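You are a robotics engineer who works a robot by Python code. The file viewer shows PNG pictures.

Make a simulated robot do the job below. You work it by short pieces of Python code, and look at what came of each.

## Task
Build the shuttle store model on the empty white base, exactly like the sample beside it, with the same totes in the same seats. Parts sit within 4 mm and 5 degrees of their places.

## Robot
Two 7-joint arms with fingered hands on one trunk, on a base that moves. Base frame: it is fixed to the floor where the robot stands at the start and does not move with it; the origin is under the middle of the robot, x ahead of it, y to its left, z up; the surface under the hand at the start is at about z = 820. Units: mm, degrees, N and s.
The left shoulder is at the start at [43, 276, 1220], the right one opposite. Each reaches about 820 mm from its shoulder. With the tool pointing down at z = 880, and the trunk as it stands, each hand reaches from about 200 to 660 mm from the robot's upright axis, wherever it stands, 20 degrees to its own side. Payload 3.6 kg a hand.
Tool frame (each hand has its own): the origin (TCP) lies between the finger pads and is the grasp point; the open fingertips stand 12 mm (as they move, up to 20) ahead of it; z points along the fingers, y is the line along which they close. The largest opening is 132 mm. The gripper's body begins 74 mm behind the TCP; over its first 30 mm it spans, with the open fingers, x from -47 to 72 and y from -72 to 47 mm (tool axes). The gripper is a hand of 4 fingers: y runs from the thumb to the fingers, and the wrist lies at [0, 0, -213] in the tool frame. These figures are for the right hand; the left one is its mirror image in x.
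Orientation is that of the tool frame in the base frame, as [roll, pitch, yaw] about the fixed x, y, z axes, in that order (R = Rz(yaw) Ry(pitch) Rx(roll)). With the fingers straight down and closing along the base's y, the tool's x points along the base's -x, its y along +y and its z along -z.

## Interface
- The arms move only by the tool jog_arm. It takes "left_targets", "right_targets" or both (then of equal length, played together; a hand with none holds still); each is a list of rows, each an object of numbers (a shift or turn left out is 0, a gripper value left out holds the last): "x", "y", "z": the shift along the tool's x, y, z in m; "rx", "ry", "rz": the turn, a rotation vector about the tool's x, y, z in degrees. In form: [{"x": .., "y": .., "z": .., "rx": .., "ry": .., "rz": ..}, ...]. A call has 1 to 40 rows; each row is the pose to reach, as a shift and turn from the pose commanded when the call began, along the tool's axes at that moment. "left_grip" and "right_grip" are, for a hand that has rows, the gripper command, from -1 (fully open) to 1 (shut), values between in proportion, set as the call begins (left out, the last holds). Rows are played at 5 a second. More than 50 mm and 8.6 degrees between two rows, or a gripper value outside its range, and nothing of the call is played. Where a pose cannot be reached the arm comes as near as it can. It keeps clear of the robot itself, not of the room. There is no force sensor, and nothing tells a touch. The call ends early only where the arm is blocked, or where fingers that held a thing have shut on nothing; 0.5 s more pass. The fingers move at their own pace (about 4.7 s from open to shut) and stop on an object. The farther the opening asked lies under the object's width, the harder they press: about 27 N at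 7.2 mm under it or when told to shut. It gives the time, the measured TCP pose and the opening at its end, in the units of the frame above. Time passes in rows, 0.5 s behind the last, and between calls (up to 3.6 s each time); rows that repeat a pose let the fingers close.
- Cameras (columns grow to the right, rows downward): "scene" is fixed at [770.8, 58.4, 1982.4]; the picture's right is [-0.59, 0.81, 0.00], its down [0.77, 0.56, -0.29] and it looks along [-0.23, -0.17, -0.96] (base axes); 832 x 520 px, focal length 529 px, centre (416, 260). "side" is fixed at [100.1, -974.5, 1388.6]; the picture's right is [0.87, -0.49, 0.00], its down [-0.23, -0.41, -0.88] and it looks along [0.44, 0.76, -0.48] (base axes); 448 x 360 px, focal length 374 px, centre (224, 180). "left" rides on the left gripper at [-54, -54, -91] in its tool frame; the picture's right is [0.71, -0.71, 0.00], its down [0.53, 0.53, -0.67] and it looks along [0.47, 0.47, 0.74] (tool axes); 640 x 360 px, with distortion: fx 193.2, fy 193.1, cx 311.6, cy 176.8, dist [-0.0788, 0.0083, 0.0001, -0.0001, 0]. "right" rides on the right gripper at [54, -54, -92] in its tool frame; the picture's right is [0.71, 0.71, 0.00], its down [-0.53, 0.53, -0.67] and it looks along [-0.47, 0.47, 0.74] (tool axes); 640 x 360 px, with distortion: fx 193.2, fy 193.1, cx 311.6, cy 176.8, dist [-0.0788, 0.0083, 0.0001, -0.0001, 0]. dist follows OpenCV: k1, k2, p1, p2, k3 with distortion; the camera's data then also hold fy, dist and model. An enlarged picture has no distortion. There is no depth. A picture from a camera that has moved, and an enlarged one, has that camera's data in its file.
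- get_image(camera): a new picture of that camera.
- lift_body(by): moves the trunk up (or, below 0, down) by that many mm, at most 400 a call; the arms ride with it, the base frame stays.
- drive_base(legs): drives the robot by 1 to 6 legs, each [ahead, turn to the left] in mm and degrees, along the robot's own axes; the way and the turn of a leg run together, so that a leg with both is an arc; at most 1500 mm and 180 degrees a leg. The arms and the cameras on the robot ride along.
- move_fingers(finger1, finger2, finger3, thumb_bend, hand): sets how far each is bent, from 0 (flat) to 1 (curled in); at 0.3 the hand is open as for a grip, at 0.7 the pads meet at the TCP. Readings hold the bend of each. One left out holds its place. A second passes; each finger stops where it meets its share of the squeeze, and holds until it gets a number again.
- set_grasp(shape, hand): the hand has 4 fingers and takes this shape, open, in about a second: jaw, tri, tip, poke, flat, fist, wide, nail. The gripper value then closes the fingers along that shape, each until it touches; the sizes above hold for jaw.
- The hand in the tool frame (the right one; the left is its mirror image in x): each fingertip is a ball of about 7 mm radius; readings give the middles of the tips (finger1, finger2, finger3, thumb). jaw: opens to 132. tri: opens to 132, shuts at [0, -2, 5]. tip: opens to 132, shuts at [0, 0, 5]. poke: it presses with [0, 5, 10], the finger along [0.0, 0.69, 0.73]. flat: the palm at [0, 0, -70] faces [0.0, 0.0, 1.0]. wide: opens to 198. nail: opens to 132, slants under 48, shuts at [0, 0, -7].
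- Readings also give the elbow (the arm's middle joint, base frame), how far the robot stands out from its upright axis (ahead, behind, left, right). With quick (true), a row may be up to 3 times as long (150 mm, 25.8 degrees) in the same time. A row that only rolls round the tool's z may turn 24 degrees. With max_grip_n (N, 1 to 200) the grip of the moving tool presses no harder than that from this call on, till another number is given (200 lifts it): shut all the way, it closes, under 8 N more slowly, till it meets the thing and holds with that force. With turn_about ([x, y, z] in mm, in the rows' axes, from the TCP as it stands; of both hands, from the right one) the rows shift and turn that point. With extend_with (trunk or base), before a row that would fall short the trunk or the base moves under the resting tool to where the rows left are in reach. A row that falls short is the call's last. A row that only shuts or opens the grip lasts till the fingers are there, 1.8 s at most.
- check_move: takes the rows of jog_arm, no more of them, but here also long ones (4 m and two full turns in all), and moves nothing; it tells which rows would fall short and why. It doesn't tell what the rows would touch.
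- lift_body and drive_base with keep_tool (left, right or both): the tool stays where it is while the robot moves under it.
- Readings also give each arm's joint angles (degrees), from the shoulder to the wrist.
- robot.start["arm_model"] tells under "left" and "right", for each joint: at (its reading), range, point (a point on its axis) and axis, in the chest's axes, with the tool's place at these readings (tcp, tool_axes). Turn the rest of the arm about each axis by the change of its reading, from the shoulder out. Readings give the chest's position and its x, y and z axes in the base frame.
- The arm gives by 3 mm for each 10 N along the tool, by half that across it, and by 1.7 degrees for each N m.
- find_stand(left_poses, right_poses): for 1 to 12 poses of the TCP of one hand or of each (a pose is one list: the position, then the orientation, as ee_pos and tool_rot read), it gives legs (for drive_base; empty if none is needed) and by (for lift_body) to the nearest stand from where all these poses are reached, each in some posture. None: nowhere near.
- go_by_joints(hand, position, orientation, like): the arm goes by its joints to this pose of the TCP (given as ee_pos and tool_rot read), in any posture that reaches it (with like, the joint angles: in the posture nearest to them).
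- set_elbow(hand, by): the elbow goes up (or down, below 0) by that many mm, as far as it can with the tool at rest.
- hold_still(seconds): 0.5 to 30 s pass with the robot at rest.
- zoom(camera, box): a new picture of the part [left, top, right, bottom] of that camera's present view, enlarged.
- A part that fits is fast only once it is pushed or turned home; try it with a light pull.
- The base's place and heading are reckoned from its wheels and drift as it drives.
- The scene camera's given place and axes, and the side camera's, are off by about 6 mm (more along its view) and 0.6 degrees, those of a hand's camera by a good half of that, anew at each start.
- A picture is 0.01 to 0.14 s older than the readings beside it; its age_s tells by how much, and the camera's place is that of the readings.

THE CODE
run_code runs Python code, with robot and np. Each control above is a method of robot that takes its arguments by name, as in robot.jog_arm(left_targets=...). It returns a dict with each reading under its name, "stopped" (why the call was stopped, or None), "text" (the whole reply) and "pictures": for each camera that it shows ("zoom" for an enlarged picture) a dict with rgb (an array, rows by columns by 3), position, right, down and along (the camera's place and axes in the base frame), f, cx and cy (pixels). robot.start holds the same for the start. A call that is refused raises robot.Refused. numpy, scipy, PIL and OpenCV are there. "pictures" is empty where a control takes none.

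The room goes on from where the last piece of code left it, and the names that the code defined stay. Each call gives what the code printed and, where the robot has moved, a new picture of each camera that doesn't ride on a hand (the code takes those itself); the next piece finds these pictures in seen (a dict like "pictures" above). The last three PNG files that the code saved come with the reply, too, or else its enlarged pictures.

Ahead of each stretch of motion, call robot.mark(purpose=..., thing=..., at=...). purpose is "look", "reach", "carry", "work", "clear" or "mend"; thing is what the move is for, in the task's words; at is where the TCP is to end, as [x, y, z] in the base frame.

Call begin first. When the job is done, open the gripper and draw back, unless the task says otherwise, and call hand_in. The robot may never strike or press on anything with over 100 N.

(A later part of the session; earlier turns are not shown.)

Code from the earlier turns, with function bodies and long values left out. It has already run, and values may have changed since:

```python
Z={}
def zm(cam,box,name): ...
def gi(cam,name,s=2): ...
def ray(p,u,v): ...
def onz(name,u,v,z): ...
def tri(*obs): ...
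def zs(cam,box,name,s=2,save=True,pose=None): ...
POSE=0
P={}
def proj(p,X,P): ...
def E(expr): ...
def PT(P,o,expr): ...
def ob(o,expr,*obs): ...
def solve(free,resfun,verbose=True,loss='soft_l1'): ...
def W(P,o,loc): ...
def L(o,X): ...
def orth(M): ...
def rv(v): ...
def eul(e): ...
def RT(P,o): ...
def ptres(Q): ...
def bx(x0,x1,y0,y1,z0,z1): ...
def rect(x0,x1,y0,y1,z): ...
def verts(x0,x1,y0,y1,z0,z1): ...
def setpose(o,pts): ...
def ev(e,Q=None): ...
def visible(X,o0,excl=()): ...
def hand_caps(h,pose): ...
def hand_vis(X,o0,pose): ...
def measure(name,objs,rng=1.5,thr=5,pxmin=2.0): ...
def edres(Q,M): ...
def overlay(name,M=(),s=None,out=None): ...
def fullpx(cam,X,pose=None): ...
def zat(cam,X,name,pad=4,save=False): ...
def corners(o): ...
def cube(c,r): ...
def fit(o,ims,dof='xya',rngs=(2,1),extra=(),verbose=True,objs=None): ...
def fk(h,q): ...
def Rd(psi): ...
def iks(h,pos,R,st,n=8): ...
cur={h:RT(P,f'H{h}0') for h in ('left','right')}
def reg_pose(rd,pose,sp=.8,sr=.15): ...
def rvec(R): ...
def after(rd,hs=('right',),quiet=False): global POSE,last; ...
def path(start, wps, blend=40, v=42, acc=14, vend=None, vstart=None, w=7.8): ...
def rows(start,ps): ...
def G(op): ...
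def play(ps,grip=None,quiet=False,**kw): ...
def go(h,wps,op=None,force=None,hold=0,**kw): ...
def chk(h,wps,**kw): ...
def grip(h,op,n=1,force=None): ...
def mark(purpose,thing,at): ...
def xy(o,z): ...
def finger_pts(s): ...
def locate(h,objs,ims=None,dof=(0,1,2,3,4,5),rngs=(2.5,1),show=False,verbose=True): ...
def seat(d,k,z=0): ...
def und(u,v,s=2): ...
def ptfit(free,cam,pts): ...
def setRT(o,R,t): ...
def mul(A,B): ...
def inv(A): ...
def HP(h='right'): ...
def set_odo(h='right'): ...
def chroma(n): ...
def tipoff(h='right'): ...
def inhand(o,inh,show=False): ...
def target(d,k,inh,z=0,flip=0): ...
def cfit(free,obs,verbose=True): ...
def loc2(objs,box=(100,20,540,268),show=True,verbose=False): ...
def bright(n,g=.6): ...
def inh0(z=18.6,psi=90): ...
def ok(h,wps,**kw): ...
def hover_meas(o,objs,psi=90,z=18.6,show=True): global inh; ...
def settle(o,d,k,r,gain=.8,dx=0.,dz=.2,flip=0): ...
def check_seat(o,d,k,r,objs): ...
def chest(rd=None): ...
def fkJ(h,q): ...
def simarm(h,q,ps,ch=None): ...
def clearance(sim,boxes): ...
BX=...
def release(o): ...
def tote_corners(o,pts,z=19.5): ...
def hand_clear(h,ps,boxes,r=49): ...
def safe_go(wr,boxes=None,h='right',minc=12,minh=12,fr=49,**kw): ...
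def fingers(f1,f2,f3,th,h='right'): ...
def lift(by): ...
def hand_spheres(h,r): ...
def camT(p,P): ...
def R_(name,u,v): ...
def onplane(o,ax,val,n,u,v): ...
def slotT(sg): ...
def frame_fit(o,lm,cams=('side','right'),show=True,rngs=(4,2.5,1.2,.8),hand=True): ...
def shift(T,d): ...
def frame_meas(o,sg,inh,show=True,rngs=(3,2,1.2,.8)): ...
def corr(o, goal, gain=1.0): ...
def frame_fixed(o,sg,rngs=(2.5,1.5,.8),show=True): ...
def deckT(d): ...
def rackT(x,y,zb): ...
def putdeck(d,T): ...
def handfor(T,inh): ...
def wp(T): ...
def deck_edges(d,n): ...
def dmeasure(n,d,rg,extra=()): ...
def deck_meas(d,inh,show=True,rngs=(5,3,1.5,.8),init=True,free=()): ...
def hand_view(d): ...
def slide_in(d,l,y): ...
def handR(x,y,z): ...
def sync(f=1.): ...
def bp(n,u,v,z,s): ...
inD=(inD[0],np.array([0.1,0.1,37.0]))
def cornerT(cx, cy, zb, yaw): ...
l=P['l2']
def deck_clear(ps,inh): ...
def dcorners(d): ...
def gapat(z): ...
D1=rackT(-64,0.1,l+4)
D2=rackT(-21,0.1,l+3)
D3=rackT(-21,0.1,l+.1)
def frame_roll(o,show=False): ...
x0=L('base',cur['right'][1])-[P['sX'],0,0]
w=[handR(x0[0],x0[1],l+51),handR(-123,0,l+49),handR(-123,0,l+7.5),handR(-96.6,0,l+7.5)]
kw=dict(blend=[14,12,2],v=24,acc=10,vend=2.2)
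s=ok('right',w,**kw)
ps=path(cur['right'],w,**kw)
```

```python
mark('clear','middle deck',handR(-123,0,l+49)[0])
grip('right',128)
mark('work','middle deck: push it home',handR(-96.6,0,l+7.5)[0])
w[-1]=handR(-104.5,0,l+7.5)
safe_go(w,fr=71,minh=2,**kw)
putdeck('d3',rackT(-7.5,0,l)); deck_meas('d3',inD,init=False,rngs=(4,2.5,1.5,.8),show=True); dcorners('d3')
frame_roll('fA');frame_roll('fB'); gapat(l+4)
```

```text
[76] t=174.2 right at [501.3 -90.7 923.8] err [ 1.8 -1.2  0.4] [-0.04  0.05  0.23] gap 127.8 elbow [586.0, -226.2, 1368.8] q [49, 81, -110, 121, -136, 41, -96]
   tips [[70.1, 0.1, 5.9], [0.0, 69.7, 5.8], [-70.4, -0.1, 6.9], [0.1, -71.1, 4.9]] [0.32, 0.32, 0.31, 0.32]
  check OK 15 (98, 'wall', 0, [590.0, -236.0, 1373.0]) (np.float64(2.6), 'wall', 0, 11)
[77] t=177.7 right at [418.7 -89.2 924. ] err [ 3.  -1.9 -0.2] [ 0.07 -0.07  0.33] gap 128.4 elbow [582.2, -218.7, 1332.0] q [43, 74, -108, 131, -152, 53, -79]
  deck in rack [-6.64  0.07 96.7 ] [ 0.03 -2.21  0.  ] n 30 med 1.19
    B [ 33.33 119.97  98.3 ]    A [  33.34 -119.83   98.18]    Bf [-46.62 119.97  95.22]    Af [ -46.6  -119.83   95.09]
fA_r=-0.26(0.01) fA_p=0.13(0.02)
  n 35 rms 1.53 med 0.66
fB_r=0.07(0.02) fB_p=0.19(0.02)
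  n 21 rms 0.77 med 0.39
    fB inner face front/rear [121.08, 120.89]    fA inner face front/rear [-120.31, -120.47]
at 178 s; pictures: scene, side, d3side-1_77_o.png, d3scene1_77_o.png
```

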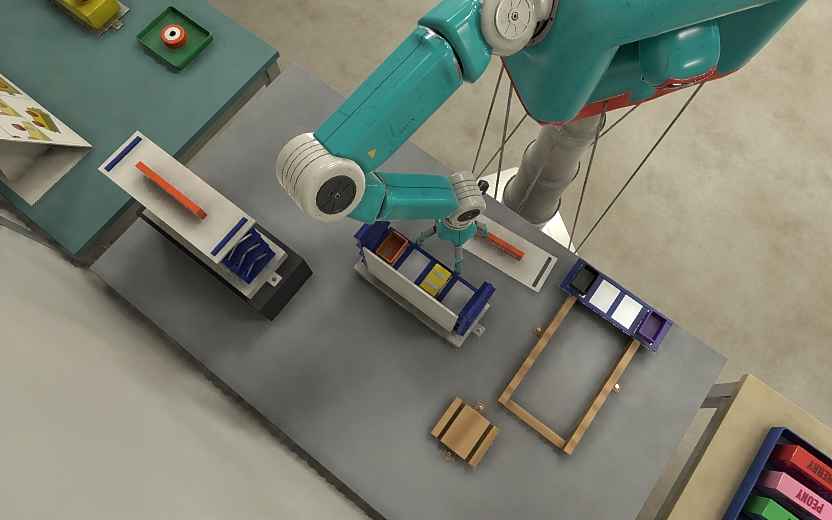

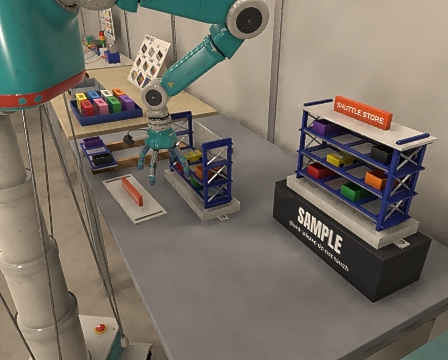

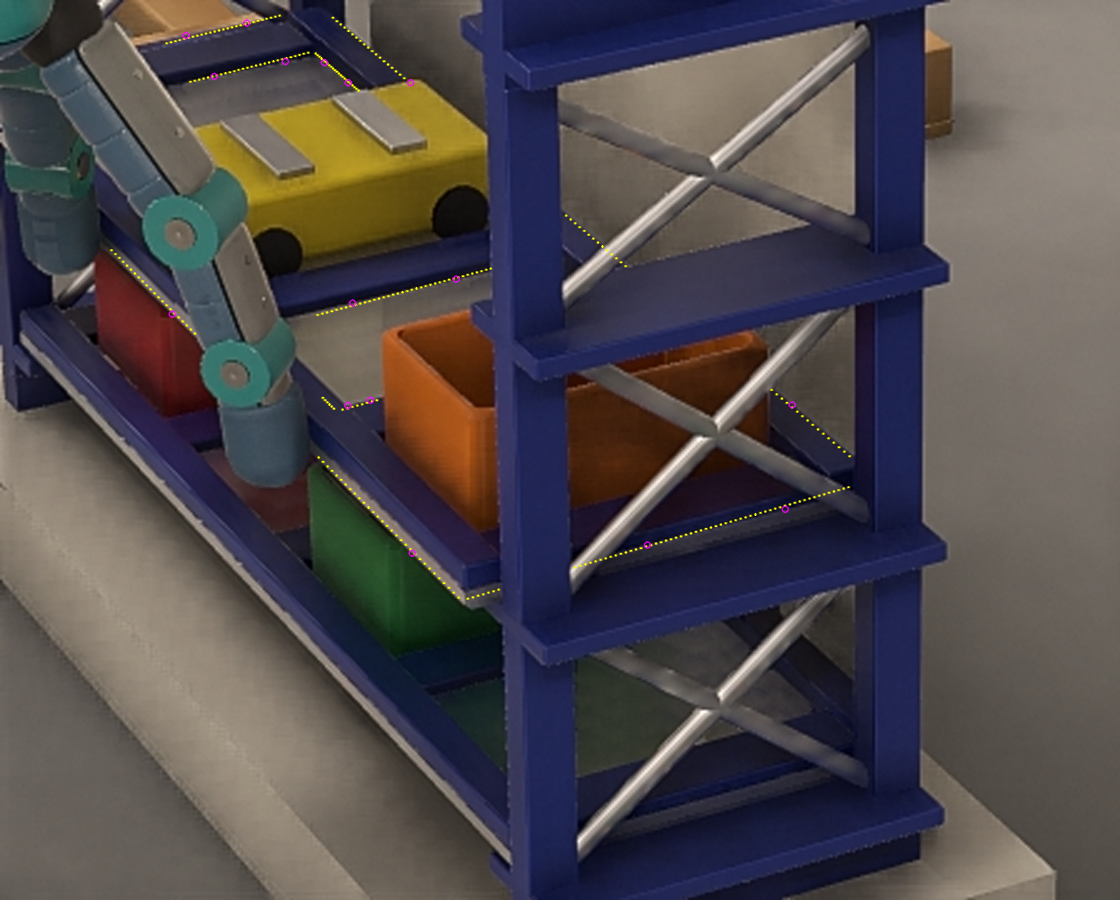

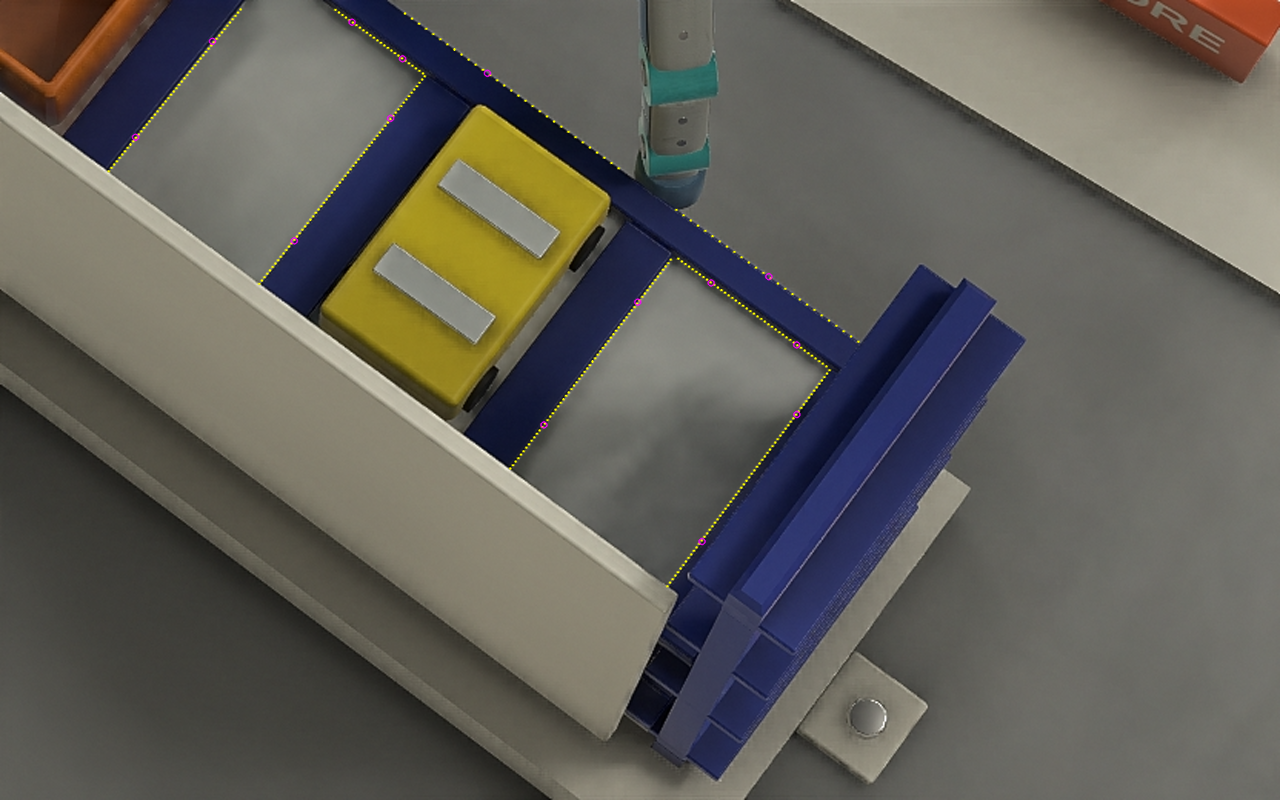

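```python
def flat_meas(d,x,y,l,show=False):
    putdeck(d,rackT(x,y,l)); ims=[]
    for cam in ('side','scene'):
        for sg in (1,-1):
            n=f'{d}{cam}{sg}_{POSE}'; zat(cam,cube(W(P,d,[0,sg*75,35]),[48,62,8]),n,pad=2); ims.append(n)
    for rg in (4,2.5,1.5,.8):
        M=[m for n in ims for m in dmeasure(n,d,rg)]; solve([f'{d}_{k}' for k in 'xya'],lambda Q:edres(Q,M),False); putdeck(d,RT(P,d))
    e=mul(inv(rackT(0,0,0)),RT(P,d)); print('  ',d,'flat in rack',e[1].round(2),rvec(e[0]).round(2),'n',len(M),'med',np.median(abs(edres(P,M))).round(2))
    if show:
        for n in ims[1:3]: overlay(n,M)
    return e
e=flat_meas('d3',-6.6,0,l)
dx=0.9-e[1][0]; assert 5<dx<10
go('right',[handR(-104.5+dx,0,l+7.5)],v=5,acc=2.5,vend=1.5)
e=flat_meas('d3',0.8,0,l,True)
frame_roll('fA');frame_roll('fB'); gapat(P['l3']+9)
```

```text
d3 flat in rack [-6.36  0.08 96.47] [ 0.    0.   -0.03] n 30 med 1.39
[78] t=178.7 right at [424.1 -89.8 924.6] err [ 1.1 -2.3  0.4] [ 0.07 -0.07  0.33] gap 127.5 elbow [584.3, -220.5, 1337.6] q [43, 75, -108, 131, -151, 52, -80]
   d3 flat in rack [-0.42 -0.97 96.47] [0.   0.   0.18] n 32 med 0.91
fA_r=-0.08(0.02) fA_p=0.15(0.02)
  n 33 rms 1.24 med 0.73
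fB_r=0.38(0.02) fB_p=0.18(0.02)
  n 21 rms 0.77 med 0.6
    fB inner face front/rear [120.12, 119.93]    fA inner face front/rear [-120.54, -120.7]
at 179 s; pictures: scene, side, d3side-1_78_o.png, d3scene1_78_o.png
```

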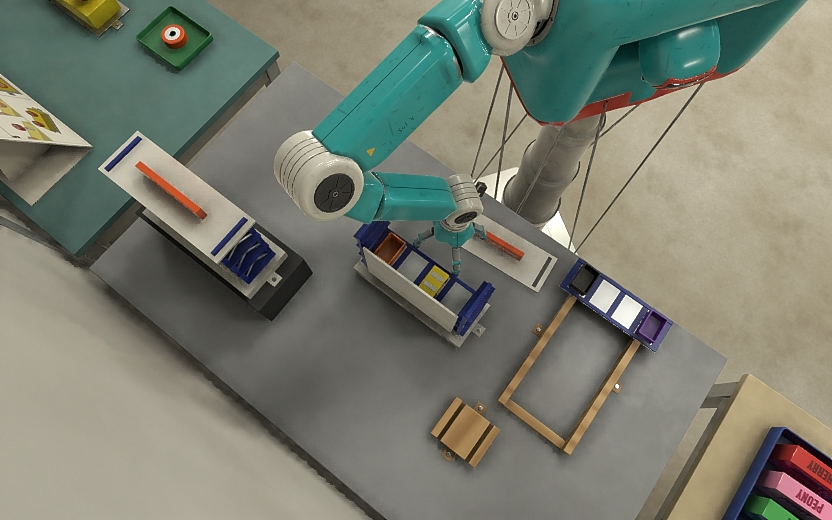

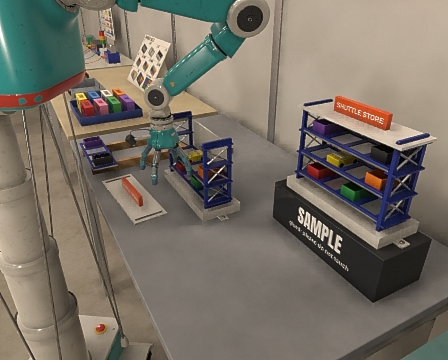

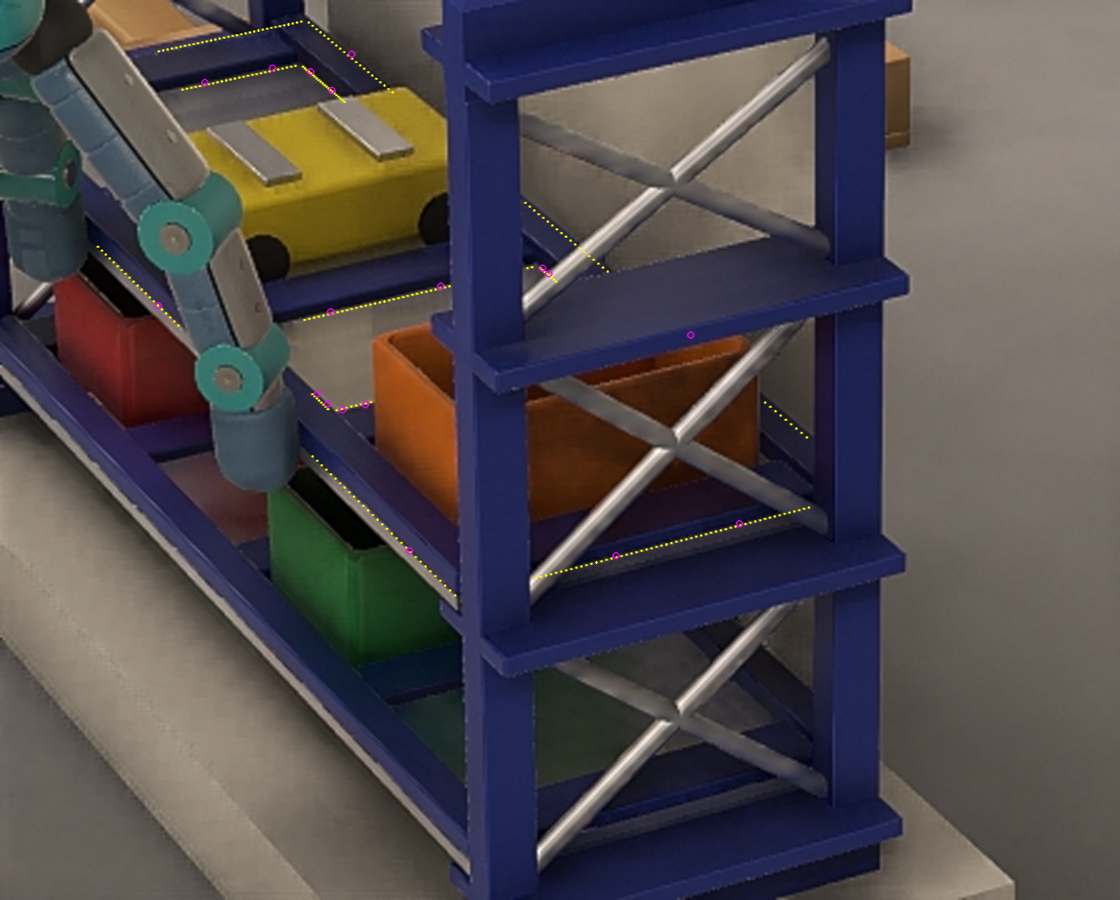

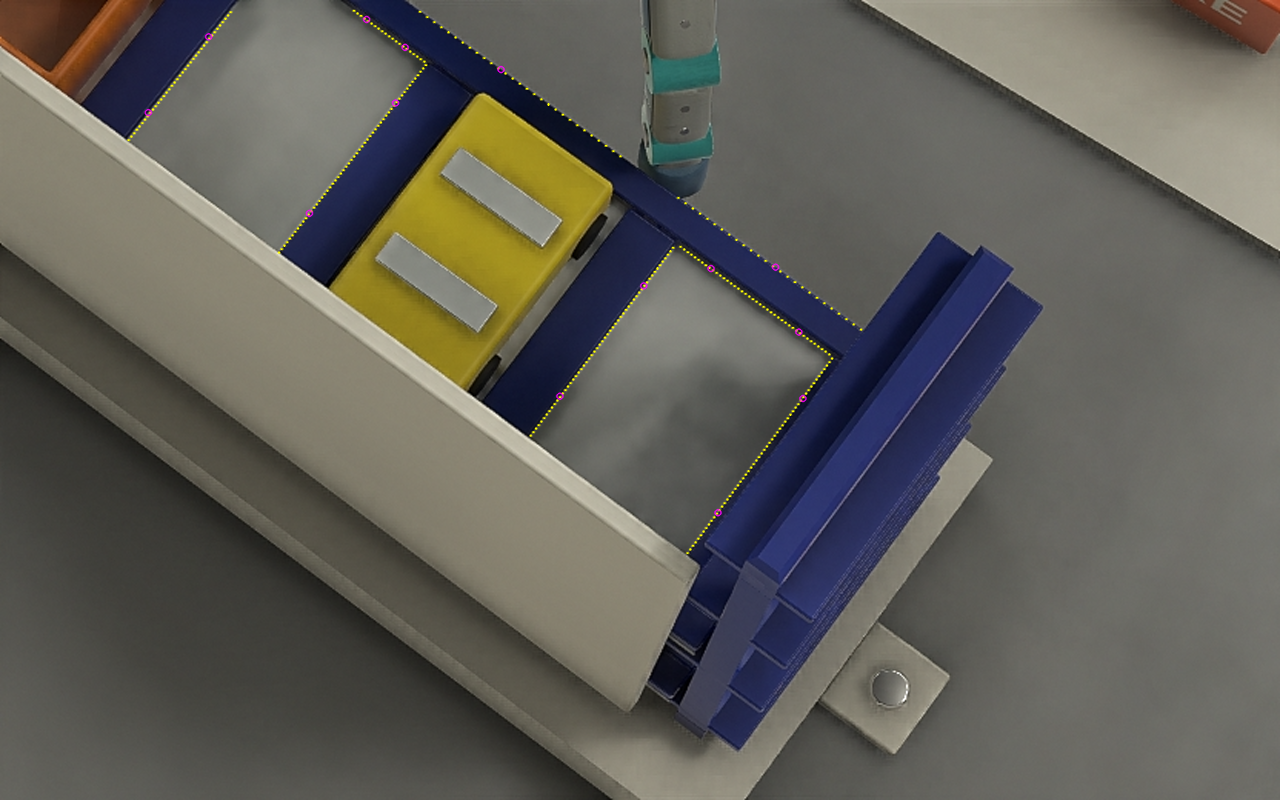

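```python
TD=deckT('d1'); mark('reach','top deck with purple and black totes',TD[1])
w=[handR(-128,4,l+9),(TD[1]+[0,0,70],TD[0]),(TD[1]+[0,0,16],TD[0])]
kw=dict(blend=[25,26],v=42,acc=12,vend=7)
ps=path(cur['right'],w,**kw); print(np.array([L('d1',p[1]) for p in ps]).round(0).tolist())
safe_go(w,op=132,fr=73,minh=10,**kw)
hand_view('d1')
```

```text
[[116.0, -359.0, 104.0], [100.0, -355.0, 105.0], [86.0, -333.0, 106.0], [76.0, -297.0, 106.0], [67.0, -259.0, 106.0], [57.0, -221.0, 106.0], [47.0, -182.0, 106.0], [37.0, -144.0, 107.0], [27.0, -106.0, 107.0], [18.0, -68.0, 107.0], [9.0, -35.0, 107.0], [2.0, -8.0, 102.0], [0.0, -0.0, 83.0], [0.0, 0.0, 67.0], [0.0, 0.0, 57.0], [0.0, 0.0, 53.0]]
  check OK 16 (101, 'fB', 4, [575.0, -129.0, 1285.0]) (np.float64(44.2), 'fB', 3, 12)
[79] t=182.3 right at [309.1 271.  873.4] err [-0.2 -3.8 -0.1] [ 0.   -0.    0.21] gap 130.6 elbow [435.6, 64.6, 1234.8] q [59, 13, -93, 67, -114, 62, -96]
  hand vs cmd [-2.15 -2.   -0.75] [0.   0.28 0.17] deck in hand [-0.2  3.1 52.5]
at 182 s; pictures: scene, side, q79_o.png
```

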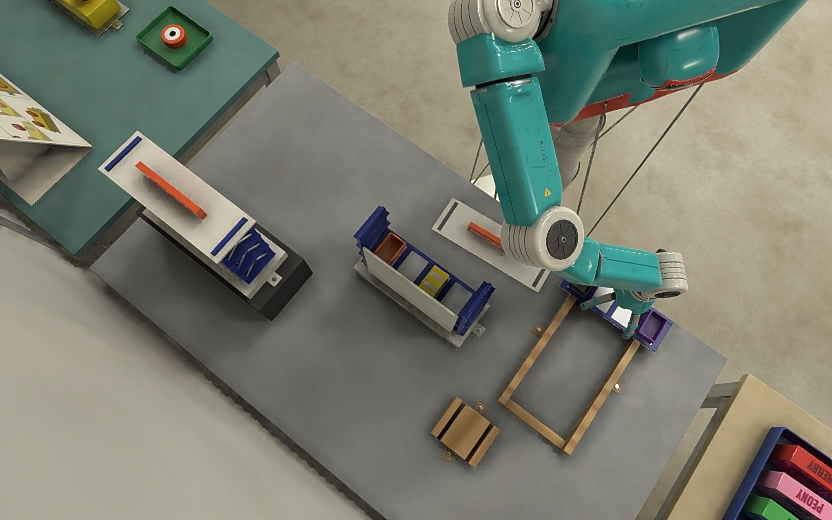

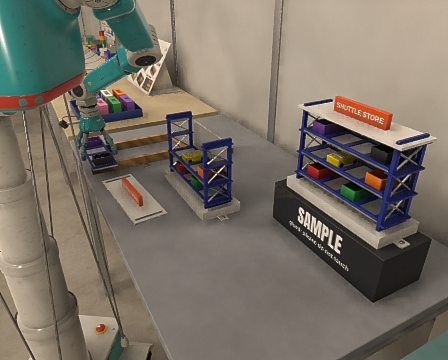

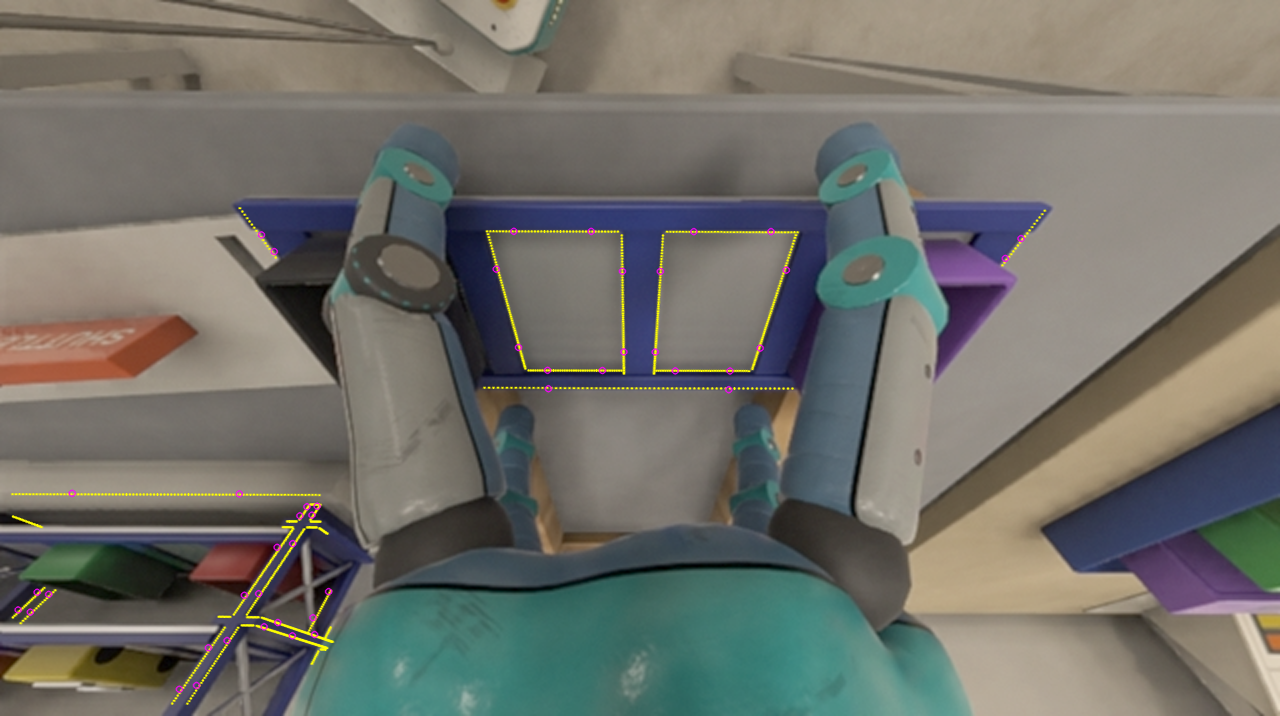

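```python
sync(.9)
l=P['l3']
def chkseq(w):
    p=[(r if r is not None else cur['right'][0],np.array(t)) for t,r in w]
    t=robot.check_move(right_targets=rows(cur['right'],p))['text']; return 'OK' if 'every row' in t else t[:400]
base_seq=[wp(TD),(TD[1]+[0,0,60],TD[0]),wp(handfor(rackT(-125,280,l),inD)),wp(handfor(rackT(-112,140,l+6),inD)),wp(handfor(rackT(-110,60,l+6),inD))]
for x in (-104,-108,-112,-116,-125):
    print(x,chkseq(base_seq+[wp(handfor(rackT(x,0,l+6),inD)),wp(handfor(cornerT(-48,117.6,l+6,-3.5),inD)),wp(handfor(rackT(-21,0,l+3),inD))]))
for x,z in [(-21,30),(-60,26),(-80,26),(-100,26),(-123,26)]:
    print(x,z,chkseq(base_seq+[handR(-100,0,l+12),handR(-21,0,l+7),handR(-21,0,l+z),handR((x-21)/2,0,l+z),handR(x,0,l+z),handR(x,0,l+7)]))
```

```text
-104 OK
-108 OK
-112 OK
-116 OK
-125 OK
-21 30 OK
-60 26 OK
-80 26 OK
-100 26 OK
-123 26 right hand would fall short: row 10 (row 10: joint 3, 4 at its end (1 is at the shoulder); short by 13.0 mm and 0.0 degrees; another posture of the arm reaches the last pose; with extend_with the robot looks for a place from which the rows are in reach)
right fingertips at the last pose, as now bent (base frame): [[347.0, -29.0, 974.0], [450.0, -31.0, 975.0], [449.0, -134.0, 975.0], [345.0, -133.0
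at 182 s; pictures: scene, side
```

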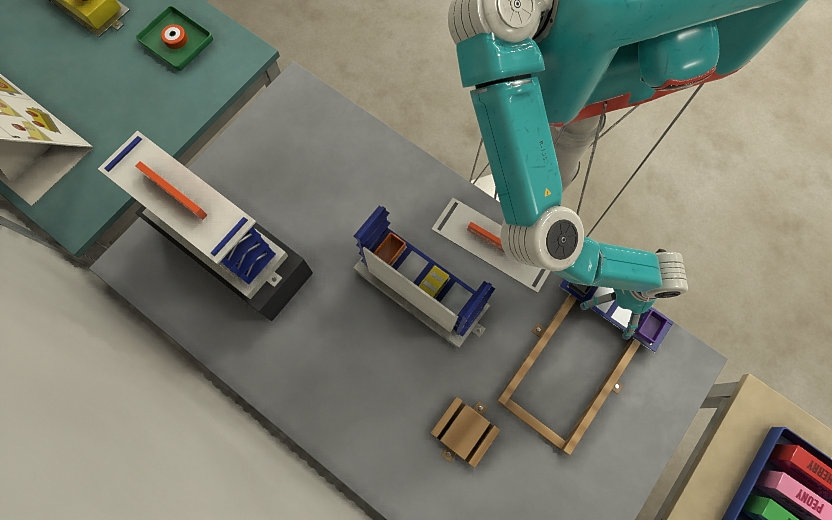

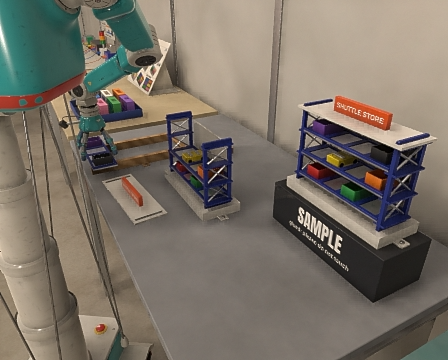

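```python
go('right',[(TD[1]+[0,0,10],TD[0]),wp(TD)],acc=3,blend=[3])
grip('right',90,n=3,force=20)
hand_view('d1')
frame_fixed('fA',-1,show=False);frame_fixed('fB',1,show=False); gapat(l+9)
```

```text
[80] t=183.6 right at [310.6 274.7 858.4] err [ 1.4 -0.1  0.9] [ 0.   -0.    0.21] gap 130.6 elbow [428.4, 63.9, 1224.6] q [58, 11, -93, 62, -114, 60, -99]
[81] t=185.0 right at [311.7 274.4 858. ] err [ 2.5 -0.4  0.5] [ 0.07 -0.21  0.21] gap 112.9 elbow [426.0, 63.5, 1224.1] q [58, 11, -93, 62, -114, 60, -98]
   tips [[62.2, -0.5, 5.6], [-0.2, 61.1, 5.5], [-61.6, 0.5, 7.1], [-0.3, -63.2, 5.9]] [0.37, 0.37, 0.37, 0.36]
  hand vs cmd [ 0.54  0.43 -0.13] [ 0.12 -0.24  0.28] deck in hand [ 0.1 -0.9 37.2]
fA_x=517.34(0.10) fA_y=-214.72(0.13) fA_z=820.28(0.05) fA_r=-0.06(0.04) fA_p=0.07(0.04) fA_a=-1.61(0.07)
  n 58 rms 1.17 med 0.55
  vs slot [0.28 0.15 0.06] [-0.06  0.07 -0.17]
fB_x=522.49(0.14) fB_y=34.89(0.19) fB_z=820.34(0.06) fB_r=0.30(0.06) fB_p=0.24(0.05) fB_a=-1.55(0.11)
  n 33 rms 0.56 med 0.4
  vs slot [-0.85 -0.16  0.12] [ 0.3   0.24 -0.11]
    fB inner face front/rear [120.07, 119.94]    fA inner face front/rear [-120.54, -120.74]
at 185 s; pictures: scene, side, q81_o.png
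```

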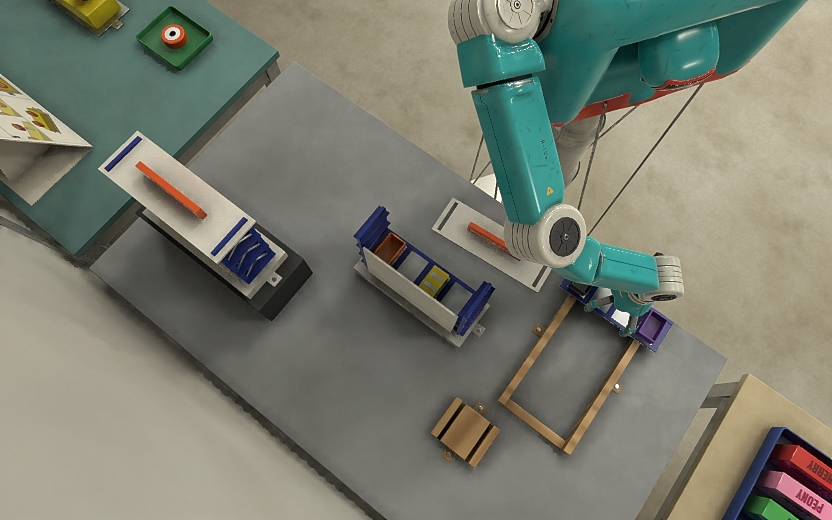

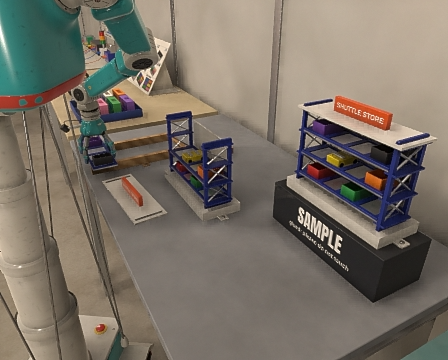

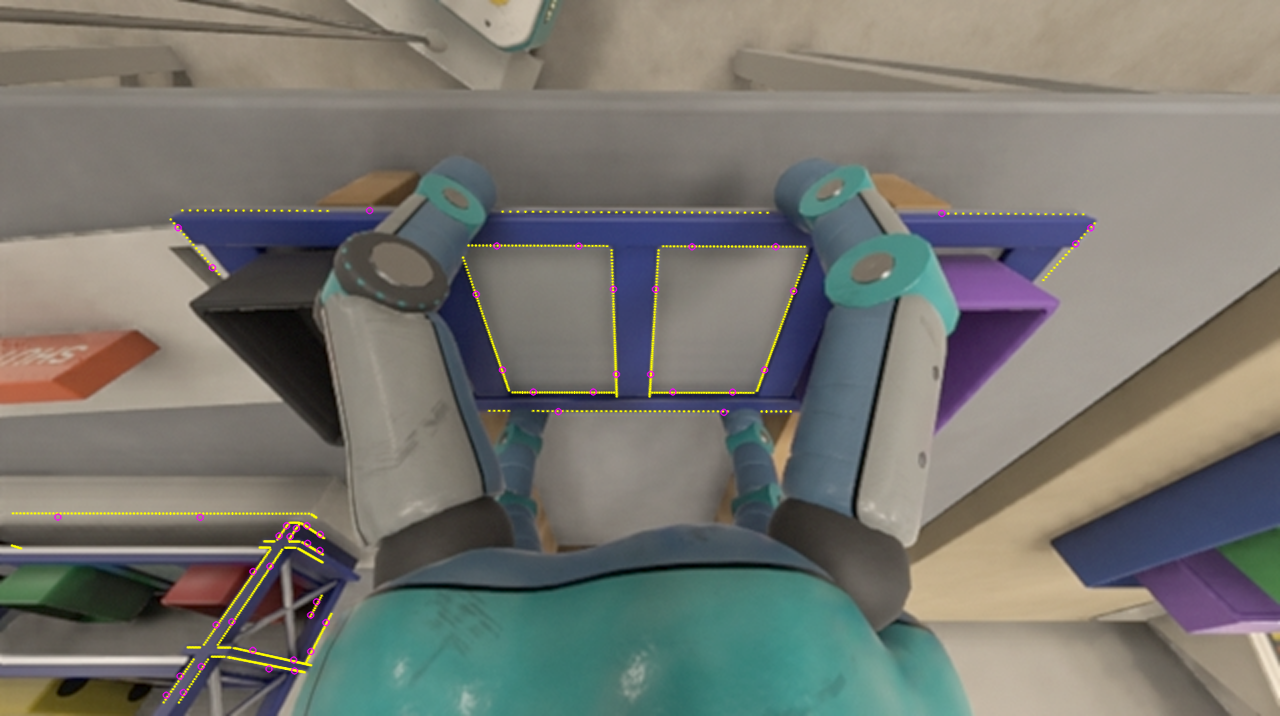

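```python
sync(.8)
inD=mul(inv(cur['right']),RT(P,'d1'))
mark('carry','top deck with purple and black totes',handfor(rackT(-21,0,l),inD)[1])
T1=handfor(cornerT(-48.5,117.3,l+6,-3.5),inD)
w=[(cur['right'][1]+[0,0,32],cur['right'][0]),(handfor(rackT(-113,1,l+6),inD)[1],T1[0]),wp(T1)]
kw=dict(blend=[16,22],v=34,acc=7,vend=4,vstart=5)
print(deck_clear(path(cur['right'],w,**kw),inD))
safe_go(w,fr=62,minh=8,**kw)
deck_meas('d1',inD); dcorners('d1'); gapat(l+9)
```

```text
172 172 172 164 150 134 119 108 99 90 80 70 60 51 43 36 30 24 16 10 8 7.976929935193944
  check OK 21 (114, 'fB', 10, [569.0, -81.0, 1291.0]) (np.float64(32.4), 'fB', 14, 11)
[82] t=189.7 right at [425.8 -88.2 986.2] err [ 0.9 -1.1  1.4] [ 0.17 -0.11  0.2 ] gap 113.0 elbow [585.6, -240.1, 1377.3] q [49, 84, -107, 142, -145, 56, -80]
  deck in rack [-96.12   0.64 157.56] [ 0.44 -0.84 -3.29] n 32 med 0.87
    B [-49.32 118.04 159.11]    A [ -63.07 -121.35  157.16]    Bf [-129.18  122.64  157.95]    Af [-142.93 -116.76  156.01]
    fB inner face front/rear [120.07, 119.94]    fA inner face front/rear [-120.54, -120.74]
at 190 s; pictures: scene, side, d1side-1_82_o.png, d1scene1_82_o.png
```

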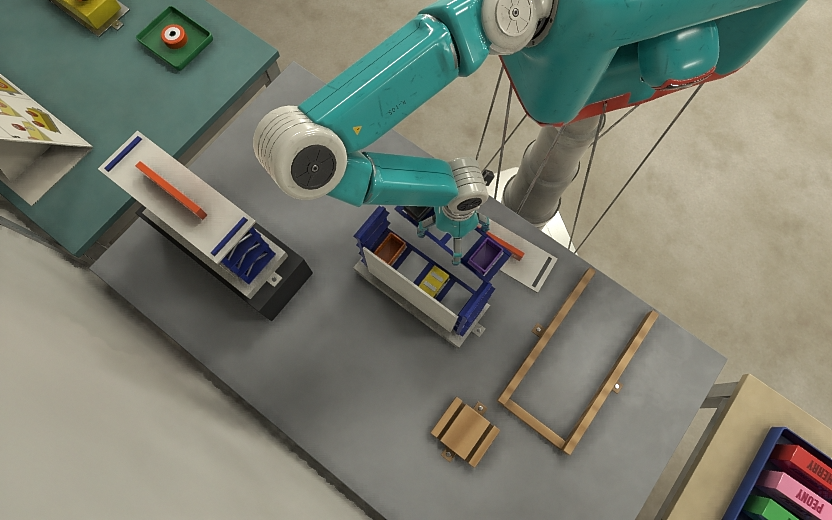

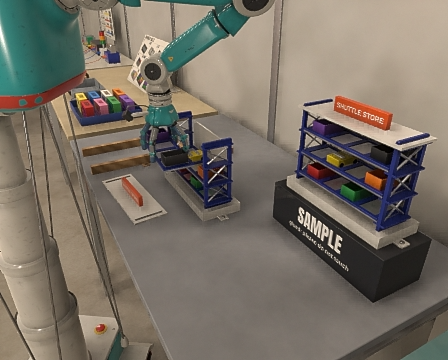

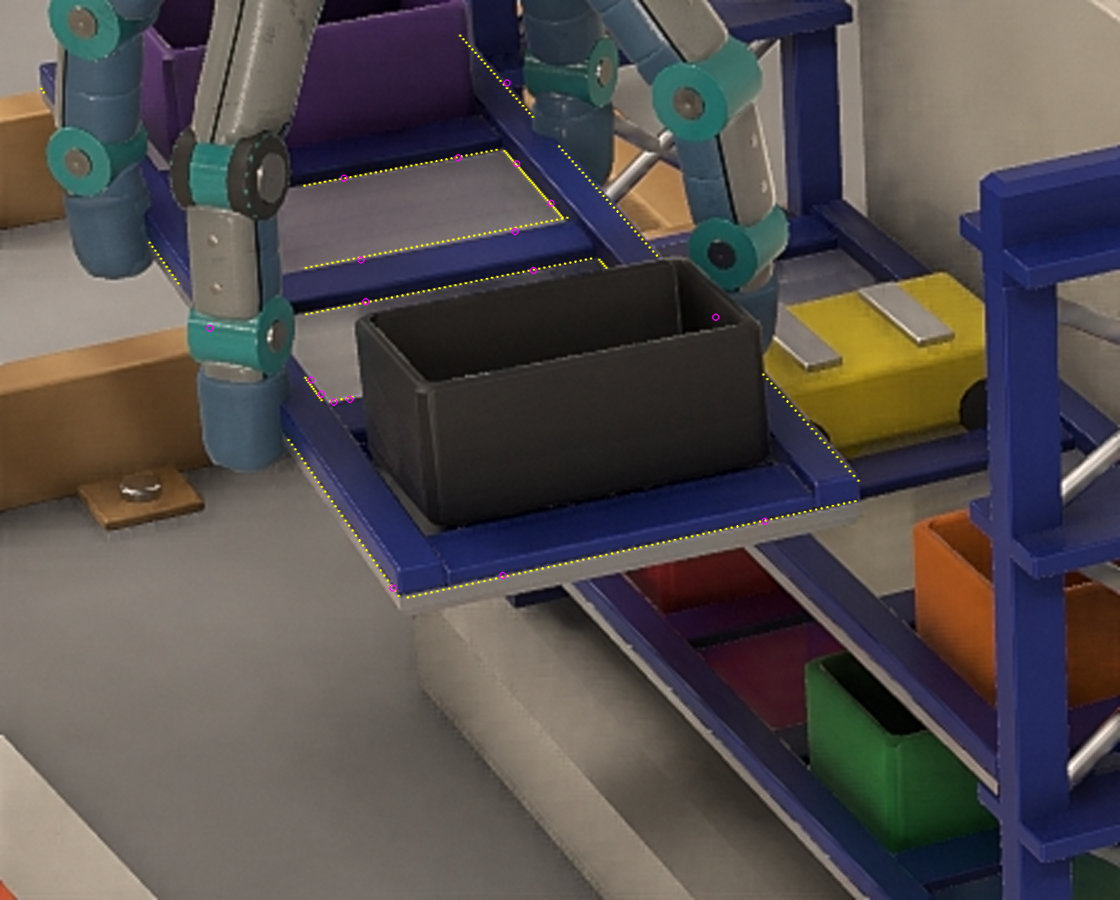

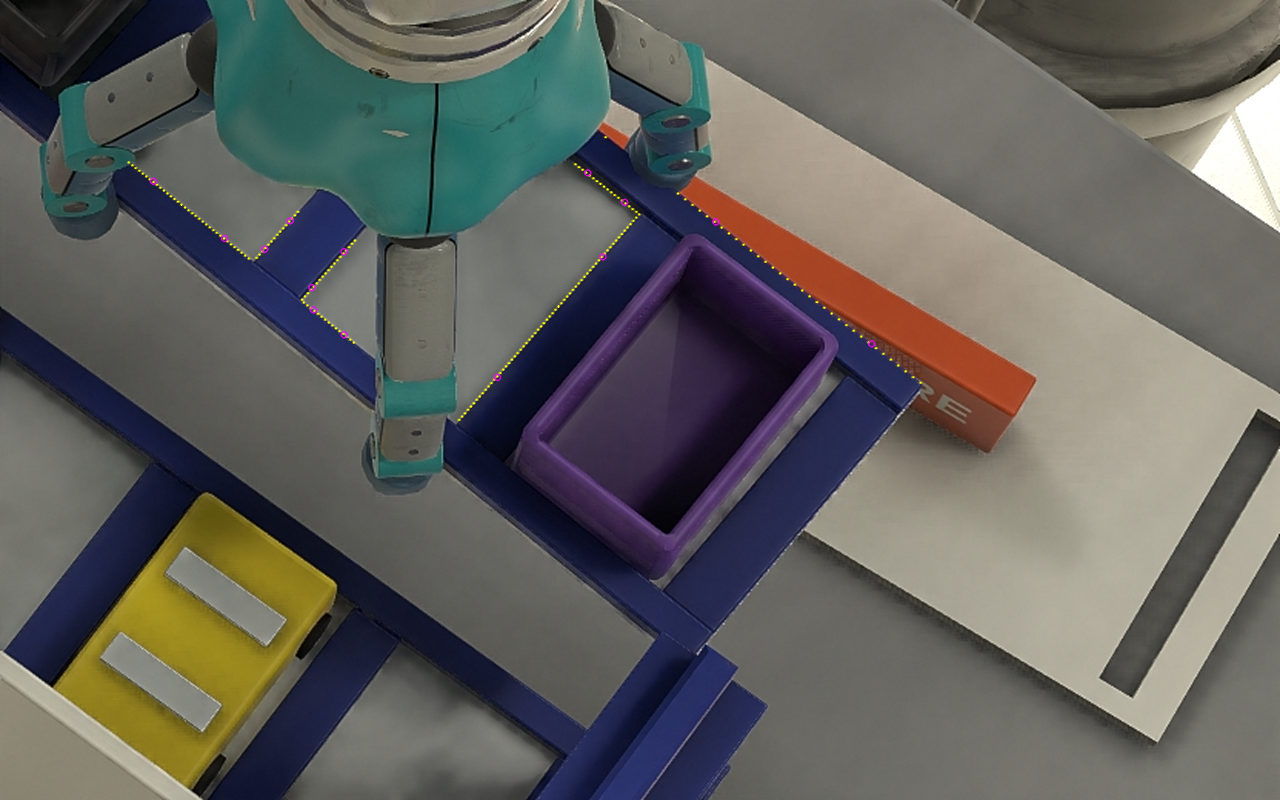

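```python
P['d1_p']=-.5
D1=cornerT(-44,117.5,l+5.5,-3.3);D2=cornerT(-36,117.7,l+5.5,-3.3);D3=cornerT(-33,122.0,l+5.5,-3.0)
w=[wp(corr('d1',D)) for D in (D1,D2,D3)]
safe_go(w,blend=[2,1],v=5,acc=2,vend=1,fr=62,minh=8)
putdeck('d1',D3); deck_meas('d1',inD,init=False,rngs=(4,2.5,1.5,.8),show=False); dcorners('d1')
P['fB_r']=-.4
frame_roll('fA');frame_roll('fB'); gapat(l+9)
_=zat('side',cube(W(P,'d1',[40,-120,33]),15),'cA',save=True); _=zat('right',cube(W(P,'d1',[40,120,33]),25),'hB',save=True)
```

```text
check OK 8 (144, 'fB', 7, [588.0, -244.0, 1389.0]) (np.float64(53.4), 'fA', 2, 15)
[83] t=191.8 right at [443.3 -85.6 986.7] err [ 1.5 -1.9  2.5] [ 0.12 -0.39 -0.19] gap 112.9 elbow [586.1, -241.4, 1392.8] q [51, 86, -107, 139, -140, 53, -84]
  deck in rack [-79.     4.19 157.3 ] [ 0.14 -0.36 -3.34] n 34 med 0.93
    B [-32.08 121.55 157.86]    A [ -46.06 -117.84  157.24]    Bf [-111.94  126.22  157.36]    Af [-125.92 -113.17  156.74]
fA_r=-0.60(0.01) fA_p=0.08(0.02)
  n 38 rms 1.21 med 0.71
fB_r=-0.23(0.02) fB_p=0.26(0.02)
  n 18 rms 1.11 med 0.37
    fB inner face front/rear [121.56, 121.43]    fA inner face front/rear [-119.04, -119.24]
at 192 s; pictures: scene, side, cA.png, hB.png
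```

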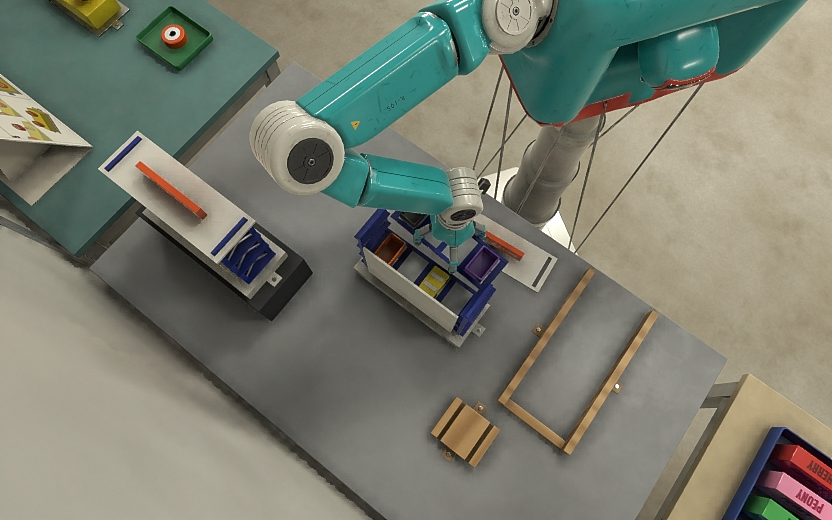

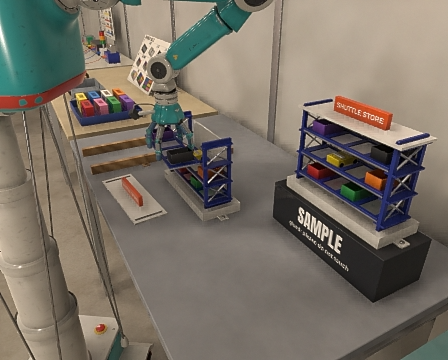

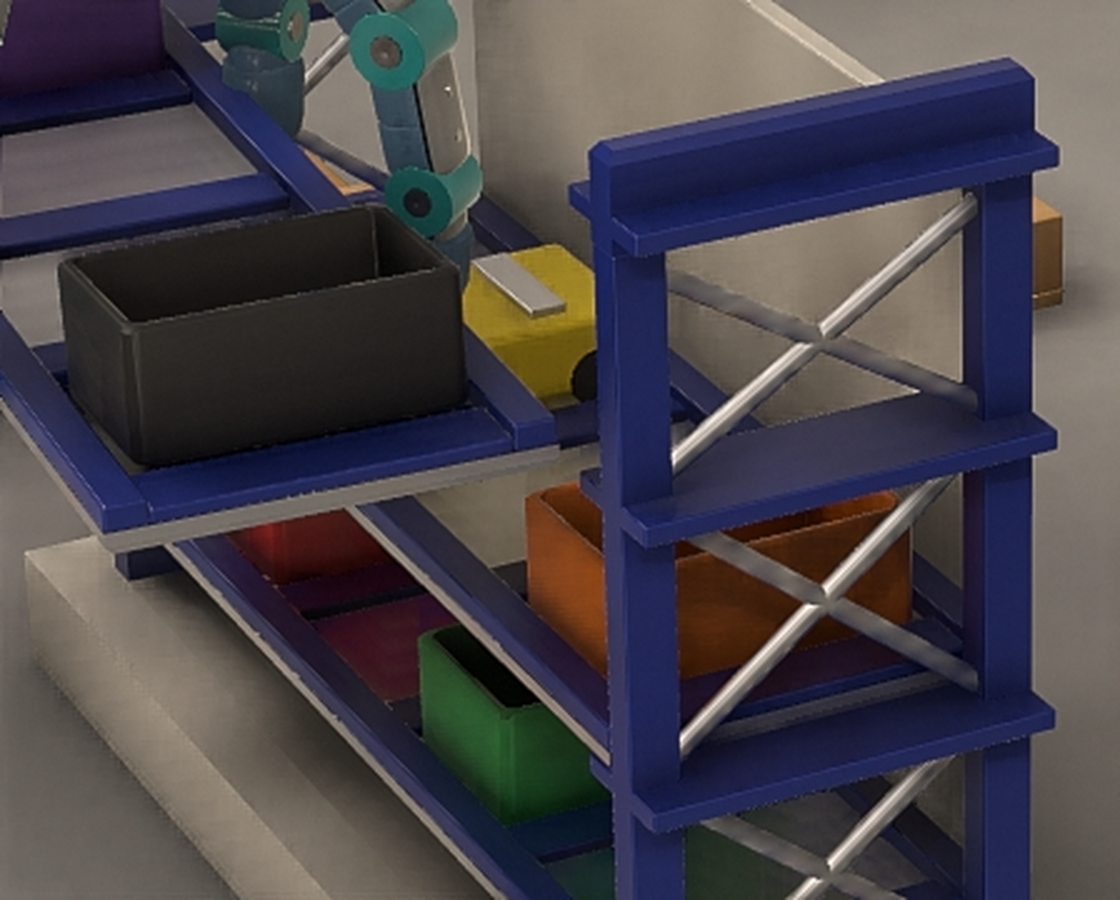

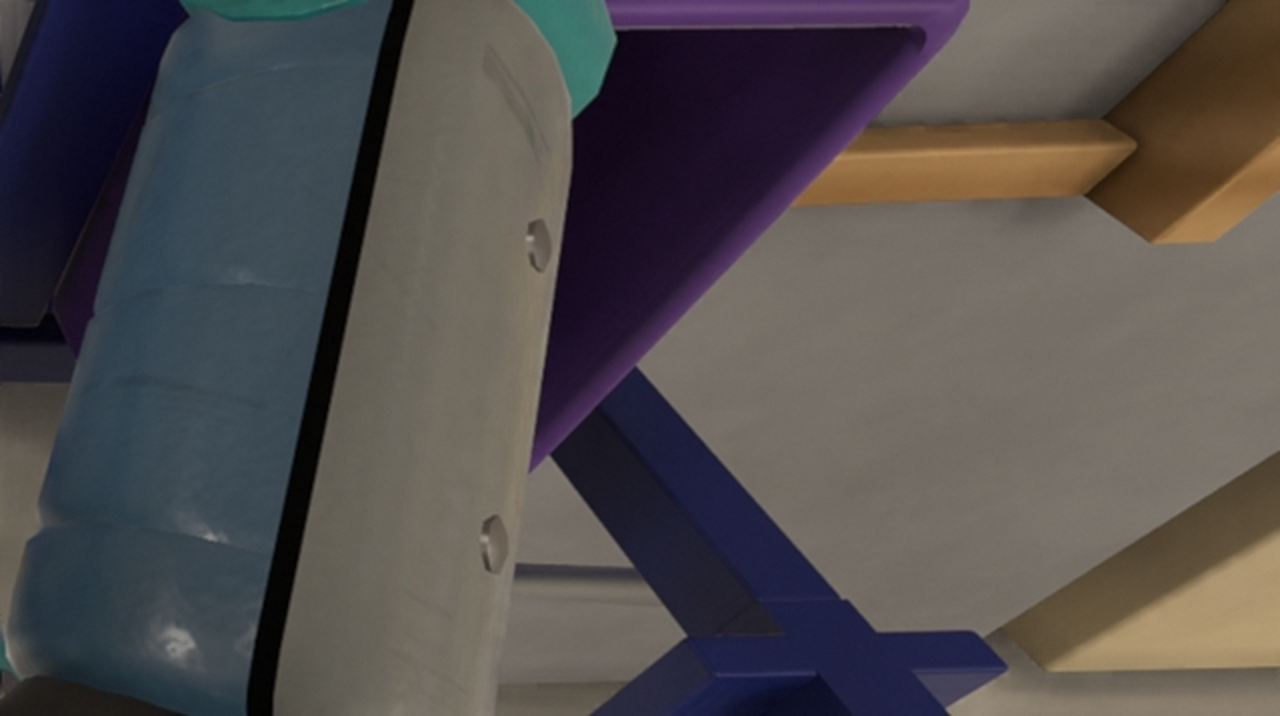

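```python
D2=cornerT(-33,122.8,l+5.5,-2.3); D3=rackT(-76,3.1,l+5.3)
safe_go([wp(corr('d1',D2)),wp(corr('d1',D3))],blend=[1],v=4,acc=1.5,vend=1.,fr=62,minh=8,w=1.)
putdeck('d1',D3); deck_meas('d1',inD,init=False,rngs=(4,2.5,1.5,.8),show=False); dcorners('d1')
frame_roll('fA');frame_roll('fB'); gapat(l+9)
_=zat('side',cube(W(P,'d1',[40,-120,33]),15),'cA',save=True)
```

```text
check OK 7 (144, 'fB', 2, [588.0, -244.0, 1390.0]) (np.float64(53.4), 'fB', 6, 11)
[84] t=193.7 right at [447.3 -87.7 986. ] err [ 2.5 -2.8  2.3] [-0.06 -0.24 -0.03] gap 112.9 elbow [586.4, -240.7, 1392.1] q [52, 86, -108, 138, -139, 52, -89]
  deck in rack [-75.94   2.3  156.17] [-0.32  0.11  0.17] n 31 med 0.75
    B [-36.3  122.32 155.43]    A [ -35.59 -117.48  156.76]    Bf [-116.3   122.08  155.58]    Af [-115.59 -117.71  156.91]
fA_r=-0.69(0.01) fA_p=0.09(0.02)
  n 37 rms 1.13 med 0.62
fB_r=-0.37(0.02) fB_p=0.27(0.03)
  n 18 rms 1.4 med 0.59
    fB inner face front/rear [121.92, 121.79]    fA inner face front/rear [-118.78, -118.99]
at 194 s; pictures: scene, side, cA.png
```

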